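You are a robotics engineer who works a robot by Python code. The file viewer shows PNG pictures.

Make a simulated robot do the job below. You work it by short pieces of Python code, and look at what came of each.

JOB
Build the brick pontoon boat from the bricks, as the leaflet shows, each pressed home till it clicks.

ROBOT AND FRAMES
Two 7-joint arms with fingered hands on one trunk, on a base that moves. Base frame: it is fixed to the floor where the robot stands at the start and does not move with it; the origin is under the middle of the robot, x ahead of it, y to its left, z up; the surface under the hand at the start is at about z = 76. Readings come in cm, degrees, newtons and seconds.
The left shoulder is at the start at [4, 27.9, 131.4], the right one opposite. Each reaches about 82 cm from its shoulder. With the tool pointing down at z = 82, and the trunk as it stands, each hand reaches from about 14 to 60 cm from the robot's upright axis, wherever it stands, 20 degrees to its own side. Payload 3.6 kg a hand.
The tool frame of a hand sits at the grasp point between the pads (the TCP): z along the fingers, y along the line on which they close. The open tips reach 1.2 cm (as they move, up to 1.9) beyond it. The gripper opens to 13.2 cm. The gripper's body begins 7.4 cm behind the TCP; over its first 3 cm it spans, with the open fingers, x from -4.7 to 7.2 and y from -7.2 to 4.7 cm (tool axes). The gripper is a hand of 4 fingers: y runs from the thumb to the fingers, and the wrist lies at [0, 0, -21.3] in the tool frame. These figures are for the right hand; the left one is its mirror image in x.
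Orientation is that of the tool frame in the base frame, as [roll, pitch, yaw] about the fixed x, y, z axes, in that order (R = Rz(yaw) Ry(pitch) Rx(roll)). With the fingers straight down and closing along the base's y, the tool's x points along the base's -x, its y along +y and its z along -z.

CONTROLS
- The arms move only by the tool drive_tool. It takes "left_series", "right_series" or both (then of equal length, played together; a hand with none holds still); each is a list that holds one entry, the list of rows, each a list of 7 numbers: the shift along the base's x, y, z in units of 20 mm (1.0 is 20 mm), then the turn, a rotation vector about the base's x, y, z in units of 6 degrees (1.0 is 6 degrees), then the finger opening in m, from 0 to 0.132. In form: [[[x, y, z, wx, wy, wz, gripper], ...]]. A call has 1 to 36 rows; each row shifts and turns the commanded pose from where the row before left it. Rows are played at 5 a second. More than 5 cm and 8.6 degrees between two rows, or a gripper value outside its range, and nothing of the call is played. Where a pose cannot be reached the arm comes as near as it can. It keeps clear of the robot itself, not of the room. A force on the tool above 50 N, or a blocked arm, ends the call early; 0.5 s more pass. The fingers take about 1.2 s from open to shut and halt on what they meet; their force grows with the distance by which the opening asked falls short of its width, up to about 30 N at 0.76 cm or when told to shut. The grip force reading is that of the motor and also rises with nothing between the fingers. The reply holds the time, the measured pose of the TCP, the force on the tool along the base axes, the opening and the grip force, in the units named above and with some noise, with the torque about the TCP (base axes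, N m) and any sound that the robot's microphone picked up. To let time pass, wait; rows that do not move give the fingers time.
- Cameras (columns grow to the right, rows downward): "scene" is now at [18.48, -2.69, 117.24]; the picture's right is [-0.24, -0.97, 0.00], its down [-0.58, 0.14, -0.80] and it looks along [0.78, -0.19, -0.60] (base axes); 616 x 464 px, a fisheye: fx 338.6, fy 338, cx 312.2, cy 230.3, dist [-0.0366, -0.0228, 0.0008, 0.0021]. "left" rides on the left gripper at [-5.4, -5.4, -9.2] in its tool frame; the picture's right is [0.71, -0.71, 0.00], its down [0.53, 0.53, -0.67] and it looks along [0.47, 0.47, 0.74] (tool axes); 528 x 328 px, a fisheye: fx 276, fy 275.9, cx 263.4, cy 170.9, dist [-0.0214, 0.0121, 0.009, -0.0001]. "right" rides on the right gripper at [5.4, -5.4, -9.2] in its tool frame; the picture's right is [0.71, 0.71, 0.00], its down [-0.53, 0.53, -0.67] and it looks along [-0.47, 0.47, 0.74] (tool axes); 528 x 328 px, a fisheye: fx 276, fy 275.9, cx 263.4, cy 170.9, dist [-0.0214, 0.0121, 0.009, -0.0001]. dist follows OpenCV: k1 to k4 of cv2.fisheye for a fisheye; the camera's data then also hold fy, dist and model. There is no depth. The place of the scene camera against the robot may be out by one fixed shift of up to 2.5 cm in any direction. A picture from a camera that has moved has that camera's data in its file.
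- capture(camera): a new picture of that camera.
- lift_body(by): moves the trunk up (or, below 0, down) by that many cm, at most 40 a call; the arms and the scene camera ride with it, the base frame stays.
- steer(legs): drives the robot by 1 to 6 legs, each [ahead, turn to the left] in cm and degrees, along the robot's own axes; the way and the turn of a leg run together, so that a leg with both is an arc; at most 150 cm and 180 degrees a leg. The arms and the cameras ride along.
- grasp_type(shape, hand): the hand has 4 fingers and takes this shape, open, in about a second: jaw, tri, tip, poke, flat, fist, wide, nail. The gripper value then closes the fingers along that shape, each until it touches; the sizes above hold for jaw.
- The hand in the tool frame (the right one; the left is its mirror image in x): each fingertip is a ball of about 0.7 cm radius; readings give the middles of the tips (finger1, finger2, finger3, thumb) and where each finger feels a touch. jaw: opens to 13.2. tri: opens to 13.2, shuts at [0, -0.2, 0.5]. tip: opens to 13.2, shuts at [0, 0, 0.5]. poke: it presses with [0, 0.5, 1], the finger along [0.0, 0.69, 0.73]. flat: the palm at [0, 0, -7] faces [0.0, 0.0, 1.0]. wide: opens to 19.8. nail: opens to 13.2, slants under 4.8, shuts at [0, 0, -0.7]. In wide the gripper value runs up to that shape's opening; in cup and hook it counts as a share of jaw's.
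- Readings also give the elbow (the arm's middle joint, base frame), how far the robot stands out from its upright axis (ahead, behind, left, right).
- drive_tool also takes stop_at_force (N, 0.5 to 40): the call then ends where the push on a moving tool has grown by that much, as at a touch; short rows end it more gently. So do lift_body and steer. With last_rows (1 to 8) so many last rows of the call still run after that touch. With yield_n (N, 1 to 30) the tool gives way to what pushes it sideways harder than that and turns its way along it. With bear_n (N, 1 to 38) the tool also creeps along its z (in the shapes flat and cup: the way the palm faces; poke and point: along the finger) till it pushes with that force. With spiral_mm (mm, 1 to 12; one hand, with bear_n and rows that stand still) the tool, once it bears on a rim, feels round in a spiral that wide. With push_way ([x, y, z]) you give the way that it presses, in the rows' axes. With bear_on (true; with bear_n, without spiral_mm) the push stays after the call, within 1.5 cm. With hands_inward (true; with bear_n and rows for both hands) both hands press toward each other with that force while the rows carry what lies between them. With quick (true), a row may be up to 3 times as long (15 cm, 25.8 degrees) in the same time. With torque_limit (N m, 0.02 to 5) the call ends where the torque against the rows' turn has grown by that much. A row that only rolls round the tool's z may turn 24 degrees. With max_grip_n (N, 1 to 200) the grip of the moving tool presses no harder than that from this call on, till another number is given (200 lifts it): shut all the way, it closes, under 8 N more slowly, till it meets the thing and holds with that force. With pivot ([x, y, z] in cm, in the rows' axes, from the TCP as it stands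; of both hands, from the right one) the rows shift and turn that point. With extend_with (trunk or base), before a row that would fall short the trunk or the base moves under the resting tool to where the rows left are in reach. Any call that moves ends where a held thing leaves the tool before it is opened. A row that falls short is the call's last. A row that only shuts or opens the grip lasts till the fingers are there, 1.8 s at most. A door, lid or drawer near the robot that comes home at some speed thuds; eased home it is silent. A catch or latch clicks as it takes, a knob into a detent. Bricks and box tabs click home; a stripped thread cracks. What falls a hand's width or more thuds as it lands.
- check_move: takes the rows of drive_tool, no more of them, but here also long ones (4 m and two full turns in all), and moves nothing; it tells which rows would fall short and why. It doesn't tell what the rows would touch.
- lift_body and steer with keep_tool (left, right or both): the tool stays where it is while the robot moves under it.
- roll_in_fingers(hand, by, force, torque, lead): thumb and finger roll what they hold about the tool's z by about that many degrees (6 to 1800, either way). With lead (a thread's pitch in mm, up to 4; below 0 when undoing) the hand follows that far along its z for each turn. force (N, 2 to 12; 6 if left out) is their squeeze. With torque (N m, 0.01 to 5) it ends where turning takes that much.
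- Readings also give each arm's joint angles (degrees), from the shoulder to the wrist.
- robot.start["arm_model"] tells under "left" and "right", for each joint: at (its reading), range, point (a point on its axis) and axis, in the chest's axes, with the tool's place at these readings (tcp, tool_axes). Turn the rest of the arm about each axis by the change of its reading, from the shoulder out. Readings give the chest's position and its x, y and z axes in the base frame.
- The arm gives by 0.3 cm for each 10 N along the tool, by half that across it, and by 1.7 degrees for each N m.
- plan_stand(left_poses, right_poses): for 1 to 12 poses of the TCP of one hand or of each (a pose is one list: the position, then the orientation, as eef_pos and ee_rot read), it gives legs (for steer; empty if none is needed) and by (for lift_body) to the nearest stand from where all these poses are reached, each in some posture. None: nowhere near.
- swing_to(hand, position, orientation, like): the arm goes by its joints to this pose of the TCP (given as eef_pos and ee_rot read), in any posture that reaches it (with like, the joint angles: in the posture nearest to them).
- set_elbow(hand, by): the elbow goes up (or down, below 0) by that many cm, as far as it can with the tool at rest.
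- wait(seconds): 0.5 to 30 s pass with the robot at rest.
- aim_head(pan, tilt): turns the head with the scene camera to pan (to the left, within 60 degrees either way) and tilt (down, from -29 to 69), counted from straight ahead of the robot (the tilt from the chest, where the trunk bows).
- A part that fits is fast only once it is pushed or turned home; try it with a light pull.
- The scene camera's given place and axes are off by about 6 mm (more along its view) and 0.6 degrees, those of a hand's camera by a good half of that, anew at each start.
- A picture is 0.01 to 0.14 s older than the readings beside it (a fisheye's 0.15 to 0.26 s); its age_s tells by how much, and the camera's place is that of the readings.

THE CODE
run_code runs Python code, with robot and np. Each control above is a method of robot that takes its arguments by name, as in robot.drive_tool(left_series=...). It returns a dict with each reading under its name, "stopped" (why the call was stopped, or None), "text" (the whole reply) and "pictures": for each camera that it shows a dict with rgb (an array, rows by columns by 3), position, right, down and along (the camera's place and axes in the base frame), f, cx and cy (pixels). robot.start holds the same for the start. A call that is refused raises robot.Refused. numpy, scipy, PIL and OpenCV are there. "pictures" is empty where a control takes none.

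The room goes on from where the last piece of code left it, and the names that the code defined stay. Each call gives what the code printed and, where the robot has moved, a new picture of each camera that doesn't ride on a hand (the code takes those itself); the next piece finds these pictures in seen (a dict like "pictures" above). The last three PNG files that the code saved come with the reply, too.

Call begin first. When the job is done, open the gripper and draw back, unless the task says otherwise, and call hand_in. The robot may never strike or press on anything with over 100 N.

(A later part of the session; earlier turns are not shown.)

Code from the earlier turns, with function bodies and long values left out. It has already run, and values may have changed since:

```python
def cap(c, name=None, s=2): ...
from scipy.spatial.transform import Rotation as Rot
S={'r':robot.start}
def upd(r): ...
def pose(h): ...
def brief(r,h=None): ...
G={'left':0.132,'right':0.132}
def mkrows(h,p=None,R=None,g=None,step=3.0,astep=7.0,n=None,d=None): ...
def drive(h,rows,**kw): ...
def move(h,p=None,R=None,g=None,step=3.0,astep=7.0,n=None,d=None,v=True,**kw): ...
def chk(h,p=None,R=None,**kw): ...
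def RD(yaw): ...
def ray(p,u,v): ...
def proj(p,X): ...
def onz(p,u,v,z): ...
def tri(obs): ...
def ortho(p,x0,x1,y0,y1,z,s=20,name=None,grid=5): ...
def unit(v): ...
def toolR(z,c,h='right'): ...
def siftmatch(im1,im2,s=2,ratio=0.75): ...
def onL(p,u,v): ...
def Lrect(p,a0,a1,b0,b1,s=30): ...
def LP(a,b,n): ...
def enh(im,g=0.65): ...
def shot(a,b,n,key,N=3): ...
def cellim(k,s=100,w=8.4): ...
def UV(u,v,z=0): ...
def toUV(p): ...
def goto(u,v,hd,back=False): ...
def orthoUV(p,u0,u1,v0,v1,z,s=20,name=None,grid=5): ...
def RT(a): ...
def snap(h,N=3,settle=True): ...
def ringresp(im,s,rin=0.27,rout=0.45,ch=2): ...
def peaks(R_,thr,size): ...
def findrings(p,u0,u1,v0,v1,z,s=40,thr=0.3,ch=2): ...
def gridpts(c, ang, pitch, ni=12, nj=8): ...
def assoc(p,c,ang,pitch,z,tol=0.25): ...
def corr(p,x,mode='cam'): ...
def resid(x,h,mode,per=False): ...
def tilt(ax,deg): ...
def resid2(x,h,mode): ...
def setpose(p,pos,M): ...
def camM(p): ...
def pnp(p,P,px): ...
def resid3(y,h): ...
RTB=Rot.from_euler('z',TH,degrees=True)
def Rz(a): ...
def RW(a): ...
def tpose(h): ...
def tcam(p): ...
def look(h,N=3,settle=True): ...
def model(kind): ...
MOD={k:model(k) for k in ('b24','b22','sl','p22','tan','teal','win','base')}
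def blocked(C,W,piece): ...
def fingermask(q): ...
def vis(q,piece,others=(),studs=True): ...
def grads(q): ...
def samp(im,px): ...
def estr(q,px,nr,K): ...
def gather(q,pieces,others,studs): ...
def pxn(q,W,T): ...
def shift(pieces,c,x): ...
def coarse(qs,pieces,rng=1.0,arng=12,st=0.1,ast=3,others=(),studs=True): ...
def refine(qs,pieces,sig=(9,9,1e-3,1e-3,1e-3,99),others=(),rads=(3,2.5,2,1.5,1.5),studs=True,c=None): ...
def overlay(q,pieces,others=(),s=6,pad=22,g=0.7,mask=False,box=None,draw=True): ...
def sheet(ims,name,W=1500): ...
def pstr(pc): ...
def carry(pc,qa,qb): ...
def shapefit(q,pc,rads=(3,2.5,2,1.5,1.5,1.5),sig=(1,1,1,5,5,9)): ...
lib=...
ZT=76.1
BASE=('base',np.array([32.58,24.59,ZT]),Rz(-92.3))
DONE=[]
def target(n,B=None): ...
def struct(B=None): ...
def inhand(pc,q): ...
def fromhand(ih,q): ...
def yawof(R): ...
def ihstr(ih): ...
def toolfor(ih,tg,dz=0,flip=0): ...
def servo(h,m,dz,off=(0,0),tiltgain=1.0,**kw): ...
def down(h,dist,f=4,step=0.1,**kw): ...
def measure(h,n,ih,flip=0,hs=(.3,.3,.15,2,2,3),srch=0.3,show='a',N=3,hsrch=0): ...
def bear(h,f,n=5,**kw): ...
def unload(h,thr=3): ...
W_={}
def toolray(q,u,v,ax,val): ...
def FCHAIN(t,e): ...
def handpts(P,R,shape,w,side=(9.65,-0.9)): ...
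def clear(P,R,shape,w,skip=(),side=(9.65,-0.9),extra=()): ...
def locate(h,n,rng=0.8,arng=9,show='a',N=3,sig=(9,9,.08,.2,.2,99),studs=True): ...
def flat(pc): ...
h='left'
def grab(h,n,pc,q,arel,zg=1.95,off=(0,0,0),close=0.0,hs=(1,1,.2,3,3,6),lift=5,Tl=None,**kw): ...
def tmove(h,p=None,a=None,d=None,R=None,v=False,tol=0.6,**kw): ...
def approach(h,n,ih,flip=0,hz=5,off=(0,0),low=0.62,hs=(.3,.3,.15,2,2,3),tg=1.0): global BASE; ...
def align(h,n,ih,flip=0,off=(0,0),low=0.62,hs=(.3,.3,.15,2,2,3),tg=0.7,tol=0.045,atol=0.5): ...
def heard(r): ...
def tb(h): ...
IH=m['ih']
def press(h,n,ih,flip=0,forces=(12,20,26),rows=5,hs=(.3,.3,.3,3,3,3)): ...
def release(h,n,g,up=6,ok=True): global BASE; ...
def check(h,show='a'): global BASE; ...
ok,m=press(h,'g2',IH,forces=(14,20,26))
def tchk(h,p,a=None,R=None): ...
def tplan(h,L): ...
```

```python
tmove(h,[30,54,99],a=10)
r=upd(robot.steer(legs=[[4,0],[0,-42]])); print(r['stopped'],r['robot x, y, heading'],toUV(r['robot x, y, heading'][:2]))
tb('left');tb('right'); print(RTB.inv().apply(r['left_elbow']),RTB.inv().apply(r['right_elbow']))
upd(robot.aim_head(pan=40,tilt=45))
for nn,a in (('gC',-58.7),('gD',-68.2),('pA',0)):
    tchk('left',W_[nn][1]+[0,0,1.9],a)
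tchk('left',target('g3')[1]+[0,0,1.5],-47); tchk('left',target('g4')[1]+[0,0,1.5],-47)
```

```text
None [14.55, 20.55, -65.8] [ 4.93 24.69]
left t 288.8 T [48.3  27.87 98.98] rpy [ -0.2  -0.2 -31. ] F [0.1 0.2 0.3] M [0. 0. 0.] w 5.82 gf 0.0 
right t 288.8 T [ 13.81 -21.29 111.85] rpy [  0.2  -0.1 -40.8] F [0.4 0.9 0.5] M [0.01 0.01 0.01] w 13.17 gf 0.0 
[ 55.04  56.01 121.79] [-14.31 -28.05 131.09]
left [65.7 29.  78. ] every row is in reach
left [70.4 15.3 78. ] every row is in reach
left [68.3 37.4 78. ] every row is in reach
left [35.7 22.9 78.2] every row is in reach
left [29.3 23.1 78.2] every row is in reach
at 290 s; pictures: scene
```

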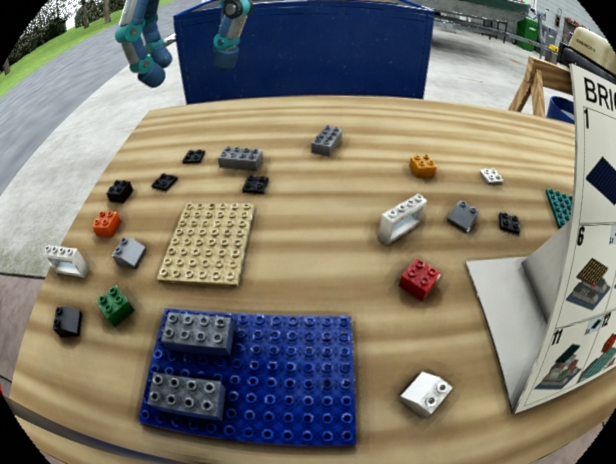

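```python
def setyaw(n,dy): k,p,R=W_[n]; W_[n]=(k,p,R*Rz(dy))
def fetch(h,n,arel,g,shape,zg=1.95,hz=5.5,zc=88,off=(0,0,0),rng=1.0,**kw):
    a=yawof(W_[n][2])+arel; P=W_[n][1]+W_[n][2].apply(off)
    print('clear',clear(P+[0,0,zg],RW(a),shape,g*100,skip=[n]))
    P0,_=tpose(h)
    if P0[2]<zc-0.5: tmove(h,[P0[0],P0[1],zc])
    tmove(h,[P[0],P[1],zc],a=a,g=g); tmove(h,P+[0,0,hz],a=a)
    q,pc=locate(h,n,rng=rng,show='b'); W_[n]=flat(pc)
    return q,pc
n='gC'; setyaw(n,180)
q,pc=fetch(h,n,45,0.068,'jaw')
IH=grab(h,n,pc,q,45)
```

```text
clear [('table', 0.73), ('pC', 0.38, 'f3')]
gC b24 pos [66.   28.67 76.15] rpy [   0.   -0. -104.] sc 0.81 n 284 mad 0.26
gC b24 pos [65.89 28.79 76.15] rpy [   0.    -0.1 -104. ] sc 0.85 n 286 mad 0.29
grasp offset [-0.1  -0.04 -0.02]
left t 297.9 T [66.   28.84 78.13] rpy [ -0.1   0.1 -59.1] F [-0.2  0.5 -0.3] M [ 0.   -0.01 -0.01] w 4.41 gf 29.9 
left t 299.6 T [65.92 28.96 83.24] rpy [ -0.1   0.1 -59.1] F [-0.4 -0.9  0. ] M [ 0.02 -0.02  0.03] w 4.43 gf 30.1 
before inhand [ 0.02 -0.1   1.97] rpy [  0.2  -0.  -44.9]
after  inhand [ 0.05 -0.03  1.93] rpy [  0.1  -0.7 -43.9] sc 0.87 n 224 mad 0.19 [[-2.77, -0.04, 0.4], [-0.01, 2.76, 0.48], [2.72, -0.03, 0.42], [0.0, -2.65, 0.41]]
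at 300 s; pictures: scene, b.png, a.png
```

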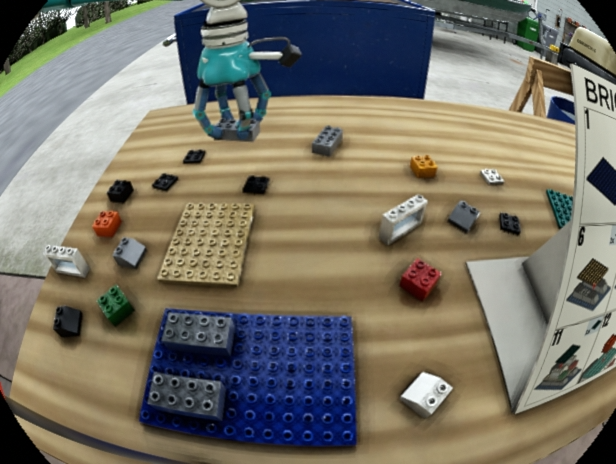

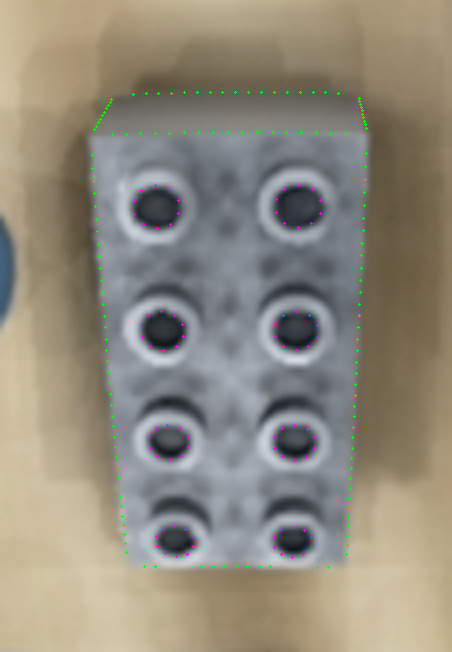

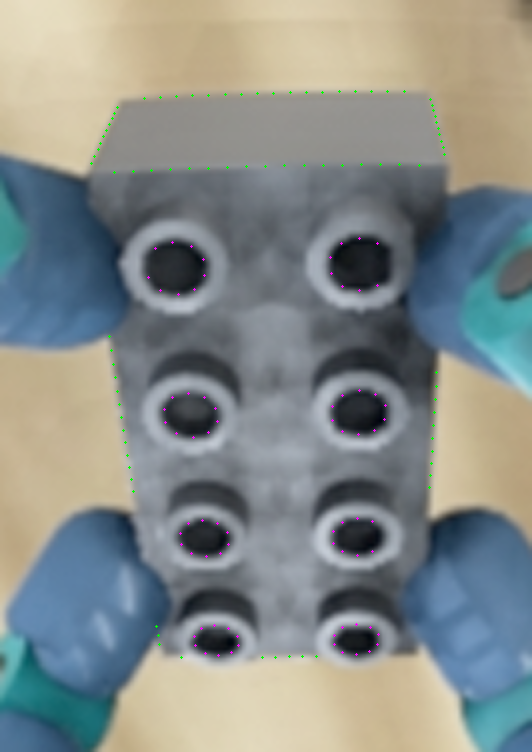

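```python
del W_['gC']
def approach(h,n,ih,flip=0,hz=5,off=(0,0),low=0.62,hs=(.3,.3,.15,2,2,3),tg=1.0,fin=(0,0),zc=None,hov=2.8):
    P,R=toolfor(ih,target(n),hz,flip=flip)
    P0,_=tpose(h); zc=max(P0[2],P[2],zc or 0)
    if zc>P0[2]+0.3: tmove(h,[P0[0],P0[1],zc])
    tmove(h,[P[0],P[1],zc],R=R)
    P,R=toolfor(ih,target(n),hov,flip=flip); tmove(h,P+BASE[2].apply([off[0],off[1],0]),step=1.5)
    m=measure(h,n,ih,flip,hs=hs,srch=0.6,show=None); ih=m['ih']
    if np.abs(m['e'][:2]-off).max()>0.12 and np.any(off):
        servo(h,m,hov-0.1,off,tiltgain=tg); m=measure(h,n,ih,flip,hs=hs,srch=0.6,show=None); ih=m['ih']
    r=servo(h,m,low+0.2,off,tiltgain=tg,stop_at_force=4)
    if r['stopped']: raise Exception('touched on the way down')
    return align(h,n,ih,flip,fin,low,hs,0.7*tg)
def measure(h,n,ih,flip=0,hs=(.3,.3,.15,2,2,3),srch=0.35,show='a',N=3,hsrch=0):
    q=look(h,N); held=fromhand(ih,q)
    st=struct()
    if srch: st,sc=coarse([q],st,rng=srch,arng=0,ast=1,st=0.05,others=[held])
    st,i1=refine([q],st,sig=(.5,.5,.15,.4,.4,2),others=[held],c=target(n,st[0])[1],rads=(4,3,3,2.5,2,2,1.5,1.5))
    if hsrch: held=coarse([q],[held],rng=hsrch,arng=4,ast=2,st=0.05,others=st)[0][0]
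    hp,i2=refine([q],[held],sig=hs,rads=(3,3,2.5,2,1.5,1.5),others=st if target(n,st[0])[1][2]+0.3>held[1][2]-9 else ()); hp=hp[0]
    tg=target(n,st[0]); tg=(tg[0],tg[1],tg[2]*Rz(flip))
    e=st[0][2].inv().apply(hp[1]-tg[1]); er=st[0][2].inv().apply((hp[2]*tg[2].inv()).as_rotvec(degrees=True))
    print('err',e,'rot',np.round(er,1),'| base',np.round(st[0][1],2),np.round(st[0][2].as_euler('xyz',degrees=True),1),'n',i1['n'],'%.2f'%i1['mad'],'| held',i2['n'],'%.2f'%i2['mad'],ihstr(inhand(hp,q)))
    if show: sheet([overlay(q,st+[hp],s=3,box=(90,20,440,250))],show)
    return dict(q=q,st=st,hp=hp,tg=tg,e=e,er=er,ih=inhand(hp,q))
m=approach(h,'g3',IH,off=(0.35,0),fin=(0.015,0)); IH=m['ih']
down(h,0.7,f=3)
m=measure(h,'g3',IH); IH=m['ih']
```

```text
err [ 0.52 -0.02  2.88] rot [-0.5 -0.3  0.1] | base [32.66 24.52 76.09] [  0.3  -0.4 -92.6] n 800 0.28 | held 220 0.26 inhand [-0.03 -0.07  1.86] rpy [ -0.1  -1.2 -44.2]
err [ 0.37 -0.01  2.69] rot [-0.1  0.2  0.1] | base [32.55 24.56 76.19] [  0.3  -0.3 -92.5] n 788 0.28 | held 222 0.24 inhand [-0.01 -0.07  1.84] rpy [ -0.1  -1.2 -44.2]
err [ 0.37 -0.05  0.82] rot [ 0.2  0.2 -0.2] | base [32.63 24.61 76.13] [  0.5  -0.5 -92.7] n 870 0.32 | held 222 0.34 inhand [-0.04 -0.05  1.84] rpy [ -0.1  -1.  -44.3]
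err [0.09 0.1  0.62] rot [ 0.1  0.2 -0.2] | base [32.53 24.63 76.12] [  0.4  -0.4 -92.5] n 843 0.33 | held 225 0.32 inhand [ 0.01 -0.06  1.83] rpy [ -0.1  -1.  -44.3]
err [ 0.01 -0.01  0.59] rot [ 0.2 -0.3  0.3] | base [32.59 24.65 76.2 ] [  0.4  -0.4 -92.6] n 831 0.33 | held 222 0.28 inhand [-0.01 -0.06  1.84] rpy [ -0.   -1.  -44.3]
left t 311.4 T [35.71 23.03 79.09] rpy [  0.6   0.  -48.1] F [-0.3  1.   1.6] M [ 0.01  0.02 -0.1 ] w 4.39 gf 30.1 STOP: stopped in row 4 (left hand): the force on the tool changed by as much as was asked; the c
err [ 0.03 -0.01  0.39] rot [ 0.2 -0.2 -0. ] | base [32.59 24.72 76.17] [  0.4  -0.4 -92.4] n 852 0.36 | held 223 0.30 inhand [-0.03 -0.07  1.86] rpy [  0.   -1.  -44.4]
at 312 s; pictures: scene, a.png
```

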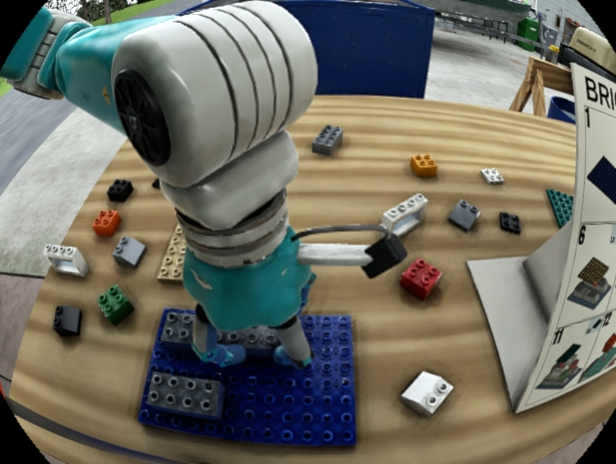

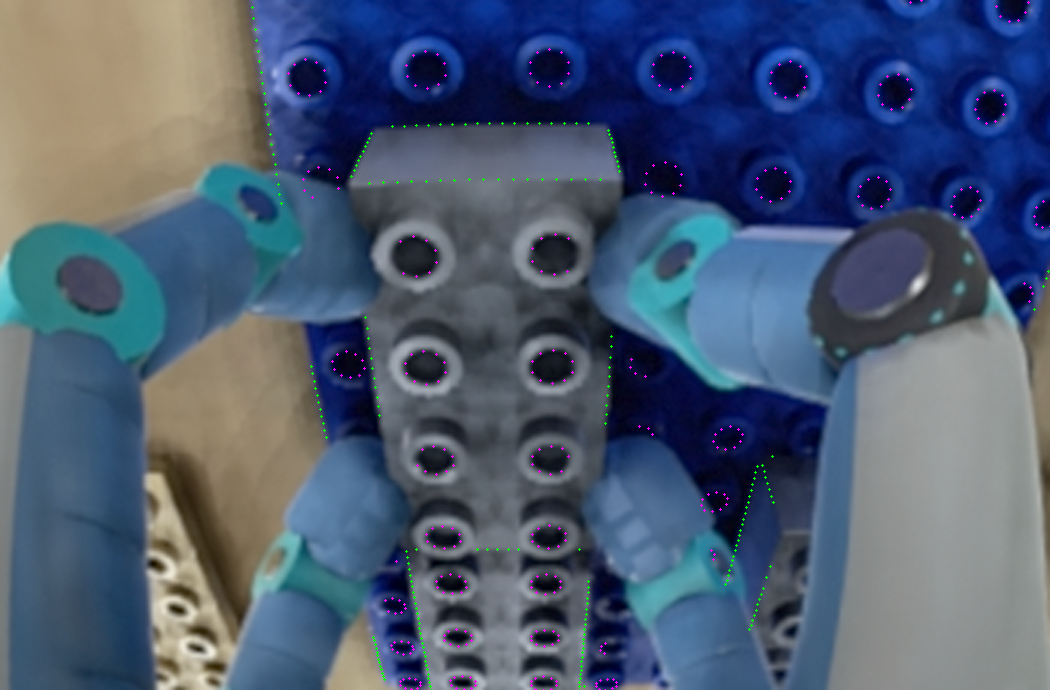

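```python
ok,m=press(h,'g3',IH,forces=(16,26,31))
if ok:
    release(h,'g3',0.058)
    n='gD'
    q,pc=fetch(h,n,-45,0.068,'jaw')
    IH=grab(h,n,pc,q,-45)
```

```text
left t 313.4 T [35.59 23.06 79.01] rpy [  0.7  -0.1 -48.1] F [-0.9  3.7 14.6] M [ 0.05  0.02 -0.03] w 4.44 gf 30.0 
left t 314.6 T [35.7  22.97 78.59] rpy [  0.8  -0.3 -48.1] F [-0.9  6.3 24.9] M [ 0.16 -0.03 -0.02] w 4.42 gf 29.6 
   > heard: click
err [ 0.02 -0.    0.01] rot [ 0.1 -0.  -0.1] | base [32.55 24.69 76.11] [  0.3  -0.4 -92.4] n 837 0.36 | held 217 0.32 inhand [ 0.01 -0.06  1.79] rpy [ -0.3  -0.8 -44.4]
left t 317.1 T [35.83 23.05 78.66] rpy [  0.6  -0.2 -47.9] F [-0.6  0.4 -0.4] M [-0.07  0.   -0.02] w 4.43 gf 30.0 
left t 318.2 T [35.83 23.05 78.69] rpy [  0.6  -0.2 -47.9] F [-0.5 -0.4  0. ] M [ 0.02 -0.    0.01] w 5.85 gf 0.0 
base pos [32.66 24.59 76.15] rpy [  0.3  -0.4 -92.1] mad 0.33
clear [('table', 0.73)]
gD b24 pos [70.67 15.13 76.19] rpy [  0.   -0.  -23.8] sc 0.76 n 294 mad 0.25
gD b24 pos [70.85 15.09 76.22] rpy [  0.   -0.  -23.8] sc 0.79 n 265 mad 0.24
grasp offset [-0.05  0.    0.06]
left t 328.6 T [70.93 15.08 78.12] rpy [ -0.1  -0.2 -68.7] F [-0.2 -0.2  0.2] M [ 0.01  0.01 -0.04] w 4.41 gf 30.4 
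left t 330.2 T [70.88 15.13 83.08] rpy [ -0.1  -0.2 -68.7] F [ 0.1 -0.4  1.1] M [ 0.01  0.05 -0.01] w 4.46 gf 30.2 
before inhand [ 0.02 -0.04  1.89] rpy [ 0.1 -0.1 45. ]
after  inhand [0.1  0.08 1.83] rpy [-0.4 -0.4 45.8] sc 0.88 n 161 mad 0.18 [[-2.73, -0.08, 0.39], [-0.01, 2.8, 0.44], [2.68, 0.01, 0.48], [-0.01, -2.68, 0.45]]
at 331 s; pictures: scene, b.png, a.png
```

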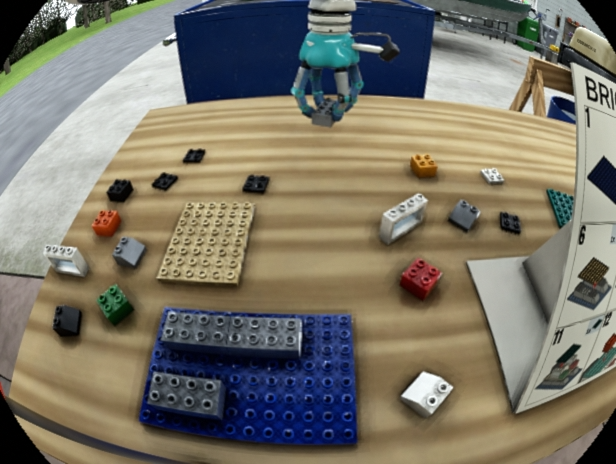

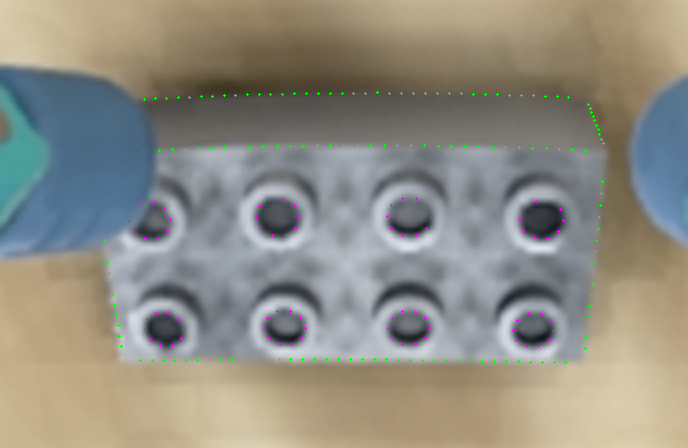

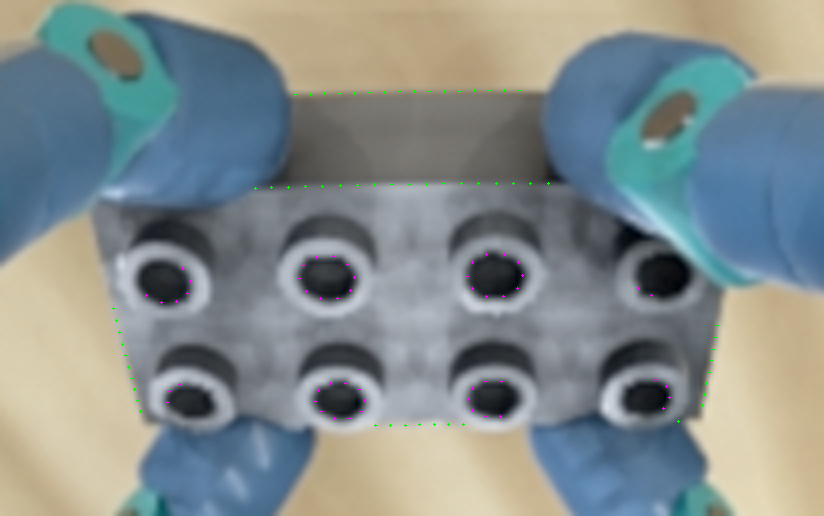

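```python
del W_['gD']
m=approach(h,'g4',IH,flip=180,off=(0.35,0),fin=(0.015,0),zc=87); IH=m['ih']
down(h,0.7,f=3)
m=measure(h,'g4',IH,flip=180); IH=m['ih']
if np.abs(m['e'][:2]).max()<0.08 and m['e'][2]<0.5:
    ok,m=press(h,'g4',IH,flip=180,forces=(16,26,31))
    if ok: release(h,'g4',0.058)
```

```text
err [ 0.47 -0.    2.93] rot [ 0.2 -0.6 -0.5] | base [32.54 24.63 76.13] [  0.6   0.4 -92. ] n 887 0.28 | held 149 0.21 inhand [0.12 0.01 1.79] rpy [-1.5 -0.1 45.7]
err [0.27 0.06 0.86] rot [-0.2  0.2  0. ] | base [32.63 24.62 76.18] [  0.6   0.4 -92.1] n 866 0.37 | held 154 0.21 inhand [0.08 0.   1.81] rpy [-1.2 -0.4 45.7]
err [ 0.11 -0.    0.6 ] rot [-0.5 -0.2  0. ] | base [32.56 24.55 76.2 ] [  0.7   0.2 -92.1] n 845 0.36 | held 148 0.19 inhand [0.11 0.02 1.79] rpy [-1.  -0.4 45.7]
err [ 0.05 -0.02  0.64] rot [-0.1 -0.1  0. ] | base [32.64 24.53 76.25] [  0.7   0.3 -92.1] n 850 0.34 | held 150 0.21 inhand [0.12 0.01 1.78] rpy [-0.9 -0.5 45.7]
left t 344.4 T [29.62 23.04 78.95] rpy [ 0.2  0.4 42.2] F [-0.1 -1.   1.7] M [ 0.03 -0.01 -0.03] w 4.45 gf 29.6 STOP: stopped in row 5 (left hand): the force on the tool changed by as much as was asked; the c
err [-0.02 -0.01  0.34] rot [-0.2 -0.1 -0.1] | base [32.79 24.43 76.2 ] [  0.6   0.4 -91.9] n 830 0.36 | held 150 0.19 inhand [ 0.11 -0.01  1.81] rpy [-0.8 -0.4 45.8]
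left t 346.4 T [29.58 22.99 78.9 ] rpy [-0.1  0.2 42.2] F [ 3.2  0.6 14. ] M [ 0.01 -0.02 -0.03] w 4.48 gf 29.8 
left t 347.7 T [29.58 23.08 78.6 ] rpy [ 0.2  0.2 42.1] F [ 4.8  0.4 25.7] M [0.19 0.06 0.02] w 4.5 gf 29.8 
   > heard: click
err [ 0.01 -0.01  0.02] rot [-0.2 -0.5  0.3] | base [32.74 24.46 76.24] [  0.6   0.3 -91.9] n 818 0.41 | held 153 0.25 inhand [ 0.15 -0.02  1.74] rpy [-0.7  0.2 46.1]
left t 349.4 T [29.53 23.12 78.6 ] rpy [ 0.2  0.3 42.1] F [ 0.5 -0.6 -0.6] M [ 0.03  0.06 -0.02] w 4.46 gf 29.8 
left t 350.7 T [29.55 23.11 78.62] rpy [ 0.1  0.3 42.1] F [0.2 0.1 0.3] M [ 0.02 -0.    0.  ] w 5.82 gf 0.0 
base pos [32.77 24.5  76.1 ] rpy [  1.    0.2 -92.1] mad 0.26
BASE updated
at 353 s; pictures: scene, a.png
```

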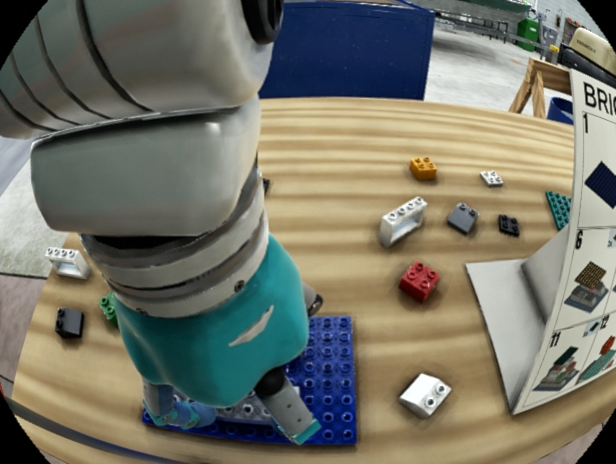

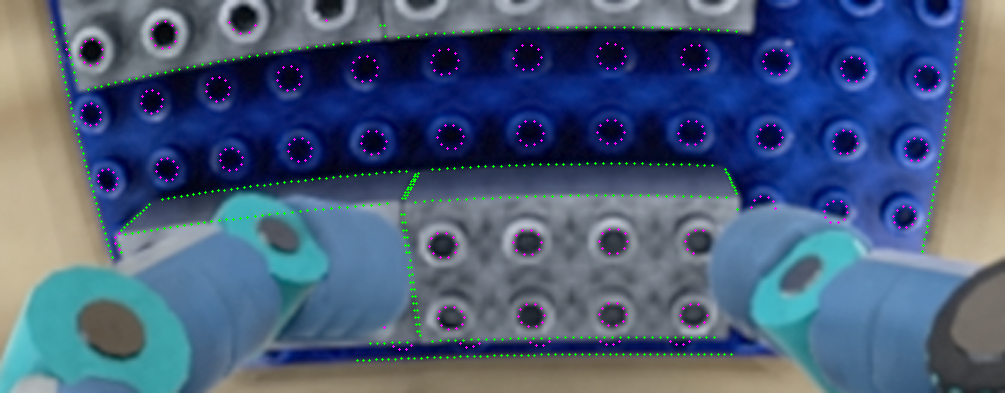

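```python
tmove(h,[38,32,90],a=20)
upd(robot.grasp_type(shape='tip',hand=h)); G[h]=0.132
n='slA'
for arel in (0,180):
    a=yawof(W_[n][2])+arel
    print(a,clear(W_[n][1]+[0,0,1.8],RW(a),'tip',4.8,skip=[n]),clear(W_[n][1]+[0,0,1.8],RW(a),'tip',3,skip=[n],side=(8.7,-.3)))
q,pc=fetch(h,n,180,0.048,'tip',zg=1.8,hz=6,off=(-0.15,0,0))
print(q['tips'].tolist())
```

```text
left t 354.0 T [31.91 25.34 85.92] rpy [ 0.5  0.2 36.5] F [-0.2 -0.3 -0.5] M [-0.01 -0.03  0.03] w 5.79 gf 0.1 
   > left hand out of reach, approached as far as the arm can: row 2 (row 2: joint 3, 4, 7 at its end (1 is at the shoulder); short by 2.0 cm and 3.0 degrees)
Traceback (most recent call last):
  File "code55", line 2, in <module>
    tmove(h,[38,32,90],a=20)
    ~~~~~^^^^^^^^^^^^^^^^^^^
  File "code45", line 10, in tmove
    tb(h); raise Exception('fell short: goal %s'%goal)
           ^^^^^^^^^^^^^^^^^^^^^^^^^^^^^^^^^^^^^^^^^^^
Exception: fell short: goal [38. 32. 90.]
at 354 s; pictures: scene
```

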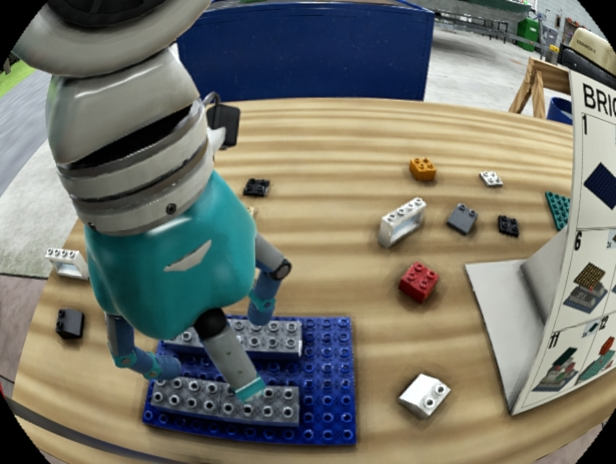

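```python
print(S['r']['left_joint angles'])
r=upd(robot.lift_body(by=8)); tb('left'); print(r['left_joint angles'],r['trunk travel left (down, up)'])
tmove(h,[40,26,94],a=10); print(S['r']['left_joint angles'])
r=upd(robot.steer(legs=[[-3,0],[0,30]])); print(r['stopped'],r['robot x, y, heading'],toUV(r['robot x, y, heading'][:2])); tb('left'); tb('right')
upd(robot.aim_head(pan=10,tilt=55))
print(S['r']['left_joint angles'])
```

```text
[119.3, 9.5, -146.8, 143.6, -161.1, 29.9, 173.2]
left t 355.5 T [31.69 25.3  93.89] rpy [ 0.5  0.2 36.5] F [ 0.3 -0.9  0.1] M [ 0.    0.   -0.02] w 5.79 gf 0.1 
[111.6, 20.1, -140.9, 143.8, -144.2, 36.0, 150.0] [-56.0, 11.5]
[109.6, 39.1, -147.0, 138.2, -134.6, 30.5, 93.3]
None [12.84, 21.37, -35.8] [ 3.04 24.74]
left t 359.5 T [32.91 42.84 93.99] rpy [ 0.2 -0.1 39.6] F [0.3 0.9 0.4] M [ 0.03 -0.02  0.01] w 5.79 gf 0.0 
right t 359.5 T [ 33.56 -10.93 119.64] rpy [  0.2   0.  -11.1] F [0.7 0.5 0.2] M [0.01 0.04 0.01] w 13.17 gf 0.1 
[109.5, 39.3, -147.0, 138.3, -134.7, 30.8, 93.3]
at 361 s; pictures: scene
```

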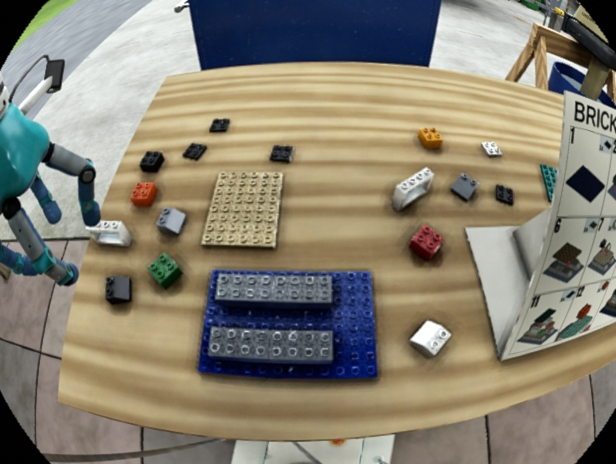

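```python
print(RTB.inv().apply(S['r']['left_elbow']))
tmove(h,[42,42,97],a=20)
def swing(h,p,a,like):
    r=upd(robot.swing_to(hand=h,position=[float(x) for x in RTB.apply(p)],orientation=[float(x) for x in (RTB*RW(a)).as_euler('xyz',degrees=True)],like=like)); tb(h); print(r[h+'_joint angles'],RTB.inv().apply(r[h+'_elbow']))
print(S['r']['left_joint angles'])
LIKE={'left':[55,40,-65,105,-75,90,-10],'right':[55,35,-65,105,70,-90,10]}
swing(h,[43,42,97],20,LIKE['left'])
```

```text
[ 41.69  52.13 141.17]
[115.3, 45.2, -145.9, 124.2, -92.6, 25.3, 27.3]
left t 364.2 T [42.93 41.98 96.98] rpy [ 0.  -0.1 19.9] F [-0.5  0.3 -0.2] M [-0.02 -0.04  0.  ] w 5.79 gf 0.0 
[77.3, 65.0, -96.1, 122.8, -101.6, 65.0, 17.1] [ 38.62  67.78 130.99]
at 364 s; pictures: scene
```

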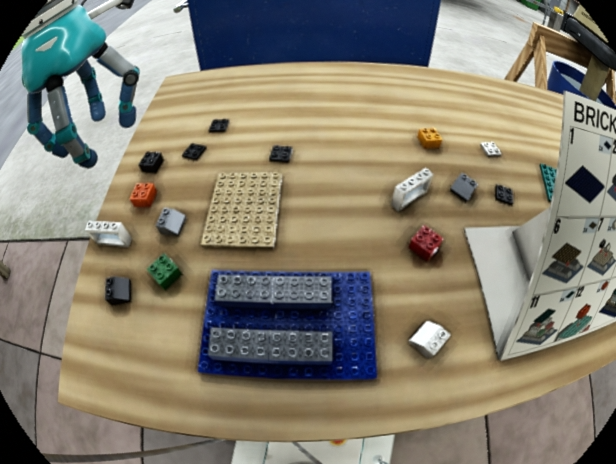

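```python
upd(robot.grasp_type(shape='tip',hand=h)); G[h]=0.132
n='slA'
a=yawof(W_[n][2])
print(a,clear(W_[n][1]+[0,0,1.8],RW(a),'tip',3,skip=[n],side=(8.7,-.3)))
q,pc=fetch(h,n,0,0.048,'tip',zg=1.8,hz=6.5,off=(-0.15,0,0))
print(q['tips'].tolist(),S['r']['left_joint angles'])
```

```text
-99.72901625059421 [('table', 0.58), ('tan', 0.35, 'f2')]
clear [('table', 0.58), ('tan', 0.92, 'f2')]
slA sl pos [46.93 40.78 76.1 ] rpy [  0.   -0.  -99.5] sc 0.87 n 138 mad 0.25
[[-9.65, 0.0, -0.88], [0.0, 2.95, 0.49], [9.37, 0.01, -0.69], [0.01, -3.08, 0.51]] [70.6, 48.4, -109.0, 97.5, -106.4, 47.9, -106.9]
at 370 s; pictures: scene, b.png
```

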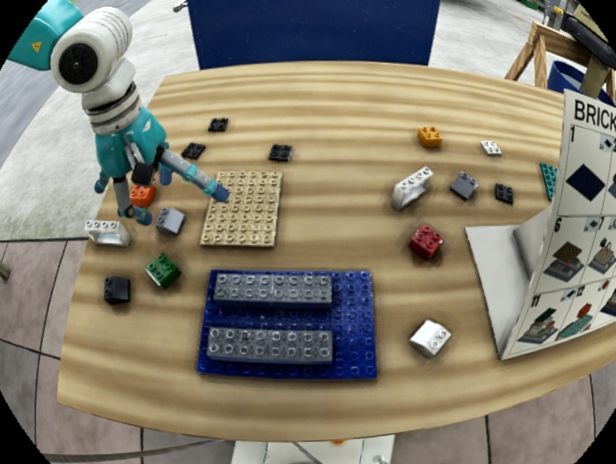

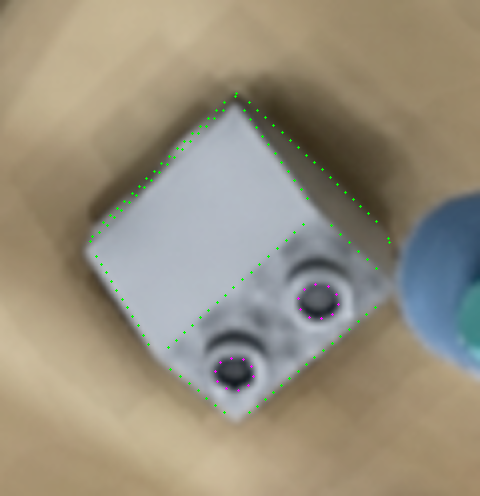

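```python
IH=grab(h,n,pc,q,0,zg=1.8,off=(-0.15,0,0),close=0.022)
for i in range(4):
    r=upd(robot.wait(seconds=2)); print(r['left_fingertips'],r['left_grip_width'],r['left_finger_force'])
```

```text
slA sl pos [46.8  40.85 76.11] rpy [  0.  -0. -99.] sc 0.80 n 141 mad 0.31
grasp offset [ 0.04  0.16 -0.12]
slA sl pos [46.94 41.   76.11] rpy [  0.    0.  -99.7] sc 0.78 n 148 mad 0.36
left t 375.3 T [46.91 41.12 78.06] rpy [ -0.2   0.4 -99.7] F [-0.5 -0.1 -0.6] M [-0.01  0.01  0.  ] w 2.98 gf 30.6 
left t 377.1 T [46.97 41.3  82.89] rpy [ -0.1   0.4 -99.7] F [ 0.9  0.1 -0.5] M [-0.01  0.03 -0.02] w 2.97 gf 30.7 
before inhand [-0.13  0.05  1.94] rpy [ 0.1 -0.3  0. ]
after  inhand [-0.05  0.17  1.81] rpy [ 0.1  1.2 -0.3] sc 0.69 n 99 mad 0.37 [[-7.51, -0.01, 0.29], [-0.02, 1.97, 0.43], [7.6, 0.03, 0.42], [0.06, -1.8, 0.41]]
[[-7.51, -0.01, 0.29], [-0.02, 1.97, 0.43], [7.6, 0.03, 0.42], [0.06, -1.8, 0.41]] 3.01 29.8
[[-7.51, -0.01, 0.29], [-0.02, 1.97, 0.43], [7.6, 0.03, 0.42], [0.06, -1.8, 0.41]] 3.01 30.5
[[-7.51, -0.01, 0.29], [-0.02, 1.97, 0.43], [7.6, 0.03, 0.42], [0.06, -1.8, 0.41]] 3.02 29.6
[[-7.51, -0.01, 0.29], [-0.02, 1.97, 0.43], [7.6, 0.03, 0.42], [0.06, -1.8, 0.41]] 3.02 30.1
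at 386 s; pictures: scene, a.png
```

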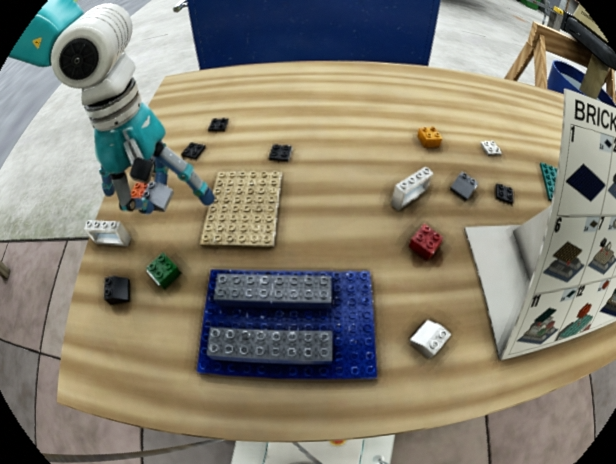

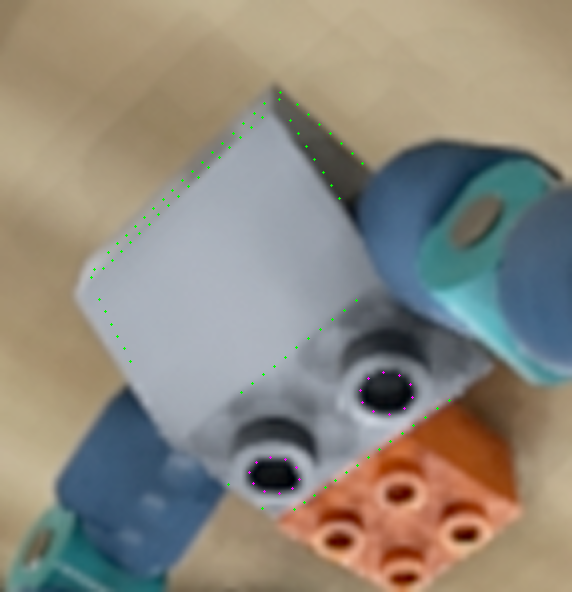

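```python
def score(q,pcs,others=(),studs=True):
    W,T,K=gather(q,pcs,others,studs); px,nr=pxn(q,W,T); return np.tanh(estr(q,px,nr,K)/0.9).mean()
def fitheld(q,ih,tilts=(-12,-8,-4,0,4,8,12),rng=0.4,hs=(1,1,.2,4,6,6),others=(),v=True):
    res=[]
    for t in tilts:
        D=Rot.from_rotvec([0,t,0],degrees=True); c=np.array([0,0,.45])
        ih2=(ih[0],c+D.apply(ih[1]-c),D*ih[2])
        p,_=coarse([q],[fromhand(ih2,q)],rng=rng,arng=4,ast=2,st=.05,others=others); p,inf=refine([q],p,sig=hs,rads=(4,3,3,2,2,1.5,1.5),others=others)
        res.append((score(q,p,others),t,p[0],inf))
    res.sort(key=lambda x:-x[0])
    if v:
        for s_,t,p,inf in res[:3]: print('  t',t,'sc %.3f mad %.2f n %d'%(s_,inf['mad'],inf['n']),ihstr(inhand(p,q)))
    return inhand(res[0][2],q),res[0][2]
q2=look(h); IH,hp=fitheld(q2,IH); sheet([overlay(q2,[hp],s=5)],'a')
r=drive(h,[[0]*6+[0.0]]*5,max_grip_n=14); tb(h); print(r['left_fingertips'])
for i in range(2):
    r=upd(robot.wait(seconds=2)); print(r['left_fingertips'],r['left_grip_width'],r['left_finger_force'])
```

```text
t -8 sc 0.745 mad 0.42 n 108 inhand [-0.22  0.1   1.62] rpy [ 0.4 -1.2  0.1]
  t -4 sc 0.743 mad 0.42 n 107 inhand [-0.21  0.09  1.62] rpy [ 0.3 -0.8  0.2]
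  t 0 sc 0.715 mad 0.34 n 104 inhand [-0.05  0.16  1.78] rpy [0.3 1.6 0.1]
left t 387.4 T [46.94 41.3  82.85] rpy [ -0.2   0.4 -99.7] F [ 0.2 -0.  -0.4] M [0.   0.02 0.02] w 2.93 gf 14.5 
[[-7.51, -0.01, 0.29], [-0.05, 1.84, 0.4], [7.53, 0.07, 0.31], [-0.09, -2.0, 0.56]]
[[-7.51, -0.01, 0.29], [0.0, 1.98, 0.4], [7.53, 0.07, 0.31], [-0.09, -2.0, 0.56]] 2.95 14.0
[[-7.51, -0.01, 0.29], [0.0, 1.98, 0.4], [7.53, 0.07, 0.31], [-0.09, -2.0, 0.56]] 2.95 13.2
at 391 s; pictures: scene, a.png
```

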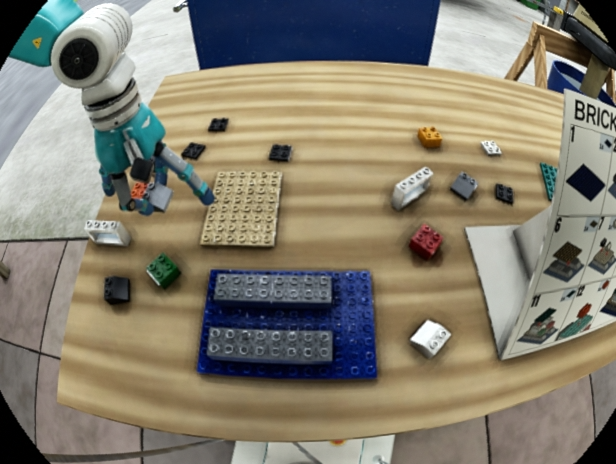

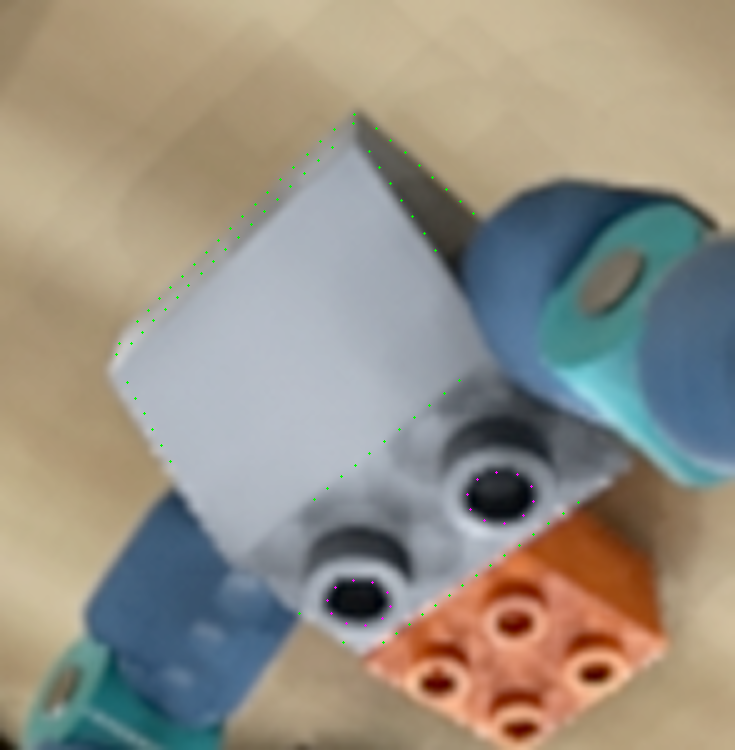

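```python
drive(h,[[0]*6+[0.0]]*3,max_grip_n=200)
q2=look(h)
for L in (0.5,0.58,0.64,0.72):
    LIP=L; MOD['sl']=model('sl'); print('LIP',L); ih,hp=fitheld(q2,IH,tilts=(-4,0,4))
LIP=0.62; MOD['sl']=model('sl'); IH,hp=fitheld(q2,IH,tilts=(-4,0,4),v=False); sheet([overlay(q2,[hp],s=5)],'a')
del W_['slA']
for t in (0,8,10,11,12,13):
    tg=target('s1'); R=Rot.from_rotvec(tg[2].apply([0,t,0]),degrees=True)*RW(yawof(tg[2]))
    P=tg[1]+tg[2].apply([-0.15,0,1.4])-R.apply([0,0,.45])
    print(t,clear(P,R,'tip',2.6,side=(7.5,.35)))
```

```text
LIP 0.5
  t -4 sc 0.771 mad 0.31 n 113 inhand [-0.24  0.1   1.6 ] rpy [ 1.9 -1.4 -0.2]
  t 0 sc 0.770 mad 0.33 n 113 inhand [-0.24  0.1   1.59] rpy [ 1.9 -1.1 -0.2]
  t 4 sc 0.768 mad 0.35 n 110 inhand [-0.24  0.09  1.59] rpy [ 1.9 -0.7 -0. ]
LIP 0.58
  t -4 sc 0.783 mad 0.33 n 119 inhand [-0.23  0.11  1.61] rpy [ 2.  -1.4 -0.5]
  t 0 sc 0.783 mad 0.32 n 120 inhand [-0.23  0.1   1.61] rpy [ 2.1 -1.1 -0.5]
  t 4 sc 0.782 mad 0.34 n 120 inhand [-0.23  0.1   1.61] rpy [ 2.  -0.8 -0.4]
LIP 0.64
  t -4 sc 0.791 mad 0.30 n 124 inhand [-0.23  0.1   1.62] rpy [ 2.  -1.3 -0.6]
  t 4 sc 0.790 mad 0.29 n 126 inhand [-0.22  0.1   1.62] rpy [ 2.  -0.8 -0.4]
  t 0 sc 0.790 mad 0.30 n 126 inhand [-0.23  0.1   1.62] rpy [ 2.  -1.  -0.5]
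LIP 0.72
  t -4 sc 0.791 mad 0.30 n 125 inhand [-0.23  0.09  1.61] rpy [ 1.9 -1.  -0.5]
  t 0 sc 0.791 mad 0.30 n 124 inhand [-0.23  0.09  1.61] rpy [ 1.9 -0.7 -0.4]
  t 4 sc 0.788 mad 0.29 n 123 inhand [-0.22  0.09  1.61] rpy [ 1.9 -0.4 -0.4]
0 [('table', 1.27), ('BASE', 0.26, 'f1'), ('#g1', -0.34, 'f0'), ('#g3', -0.74, 'f0')]
8 [('table', 0.38), ('BASE', 0.26, 'f3'), ('#g1', 0.06, 'f0'), ('#g3', -0.25, 'f0')]
10 [('table', 0.12), ('BASE', 0.26, 'f1'), ('#g1', 0.3, 'f0'), ('#g3', -0.11, 'f0')]
11 [('table', -0.01), ('BASE', 0.26, 'f1'), ('#g1', 0.42, 'f0'), ('#g3', -0.01, 'f0')]
12 [('table', -0.14), ('BASE', 0.26, 'f3'), ('#g1', 0.55, 'f0'), ('#g3', 0.09, 'f0')]
13 [('table', -0.27), ('BASE', 0.26, 'f1'), ('#g1', 0.68, 'f0'), ('#g3', 0.2, 'f0')]
at 393 s; pictures: scene, a.png
```

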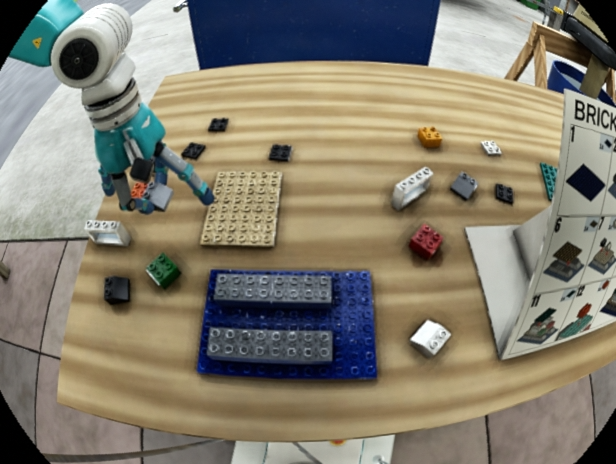

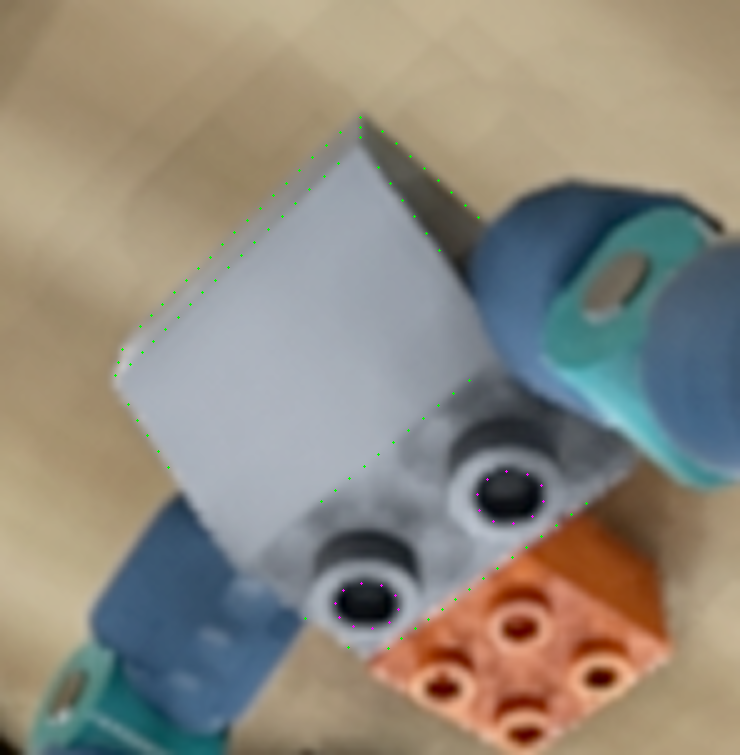

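```python
LIP=0.64; MOD['sl']=model('sl'); lib=lib.replace('LIP=0.36','LIP=0.64')
tgt=('sl',np.array([23.0,44.5,ZT]),Rz(-92))
P,R=toolfor(IH,tgt,0); print(clear(P,R,'tip',2.6,side=(7.5,.35)),clear(P,R,'tip',4.8))
tmove(h,[46.5,41.3,87]); tmove(h,P+[0,0,8],R=R); tmove(h,P+[0,0,0.6],step=1.5)
down(h,1.0,f=2.5,step=0.15)
drive(h,[[0]*6+[0.048]]); tmove(h,d=[0,0,3])
W_['slA']=tgt; q,pc=locate(h,'slA',show=None); W_['slA']=flat(pc)
def grab2(h,n,pc,q,arel,tl,pp,close=0.0,lift=5,hs=(1,1,.15,3,4,6),studs=True,**kw):
    # pp: pinch point in the piece's frame; tl: tilt about the piece's Y
    Y=Rz(yawof(pc[2])); R=Rot.from_rotvec(Y.apply(tl if np.ndim(tl) else [0,tl,0]),degrees=True)*RW(yawof(pc[2])+arel)
    goal=lambda p: p[1]+Y.apply(pp)-R.apply([0,0,.45])
    d=goal(pc)-q['T']; tmove(h,d=[d[0],d[1],0],R=R)
    tmove(h,d=[0,0,d[2]+0.25],step=1.2,stop_at_force=5)
    if S['r']['stopped']: raise Exception('touch on the way down')
    for it in range(3):
        q0,p0=locate(h,n,rng=0.45,arng=3,show='b',studs=studs)
        e=goal(p0)-q0['T']; print('grasp offset',e)
        if np.abs(e).max()<0.1 or it==2: break
        tmove(h,d=e)
    drive(h,[[0]*6+[close]],**kw); tb(h); print(S['r'][h+'_fingertips'])
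    tmove(h,d=[0,0,lift],step=1.0,v=True)
    q2=look(h); ih=inhand(p0,q0); print('before',ihstr(ih))
    ih,hp=fitheld(q2,(ih[0],ih[1]-[0,0,0.15],ih[2]),tilts=(-5,0,5),hs=hs); print(q2['tips'].tolist())
    sheet([overlay(q2,[hp],s=4)],'a'); return ih
IH=grab2(h,'slA',pc,q,0,11,[-0.25,0,1.55])
```

```text
[('table', 0.34)] [('table', 0.3)]
left t 399.2 T [22.91 44.51 77.88] rpy [ -1.7   1.4 -91.1] F [-0.5 -0.2  2.6] M [ 0.01 -0.01  0.02] w 2.96 gf 29.9 STOP: stopped in row 6 (left hand): the force on the tool changed by as much as was asked; the c
slA sl pos [23.   44.44 76.16] rpy [  0.   -0.  -91.3] sc 0.83 n 152 mad 0.29
slA sl pos [22.99 44.33 76.19] rpy [  0.1  -0.  -91.2] sc 0.77 n 156 mad 0.31
grasp offset [ 0.05  0.03 -0.16]
slA sl pos [22.99 44.41 76.24] rpy [  0.1  -0.  -91.2] sc 0.73 n 157 mad 0.34
grasp offset [ 0.01 -0.06 -0.01]
left t 408.4 T [22.99 44.63 78.24] rpy [ -0.2  10.7 -91.4] F [-0.   0.3  0.8] M [ 0.   -0.03 -0.01] w 2.73 gf 30.0 
[[-9.11, -0.02, -0.47], [0.1, 1.95, 0.55], [9.06, 0.01, -0.41], [-0.03, -1.91, 0.34]]
left t 410.1 T [23.17 44.54 83.25] rpy [ -0.2  10.7 -91.4] F [ 0.1 -0.1 -0.3] M [0.01 0.02 0.03] w 2.79 gf 29.6 
before inhand [-0.59  0.02  1.93] rpy [  0.2 -10.7   0.2]
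  t 0 sc 0.869 mad 0.17 n 114 inhand [-0.59  0.12  1.72] rpy [  0.  -11.3  -0.1]
  t -5 sc 0.868 mad 0.18 n 115 inhand [-0.61  0.12  1.73] rpy [ -0.  -12.2  -0.2]
  t 5 sc 0.862 mad 0.21 n 114 inhand [-0.58  0.12  1.71] rpy [  0.2 -10.5  -0. ]
[[-8.4, 0.0, 0.0], [0.1, 1.95, 0.55], [8.5, 0.03, -0.03], [0.0, -1.78, 0.43]]
at 411 s; pictures: scene, b.png, a.png
```

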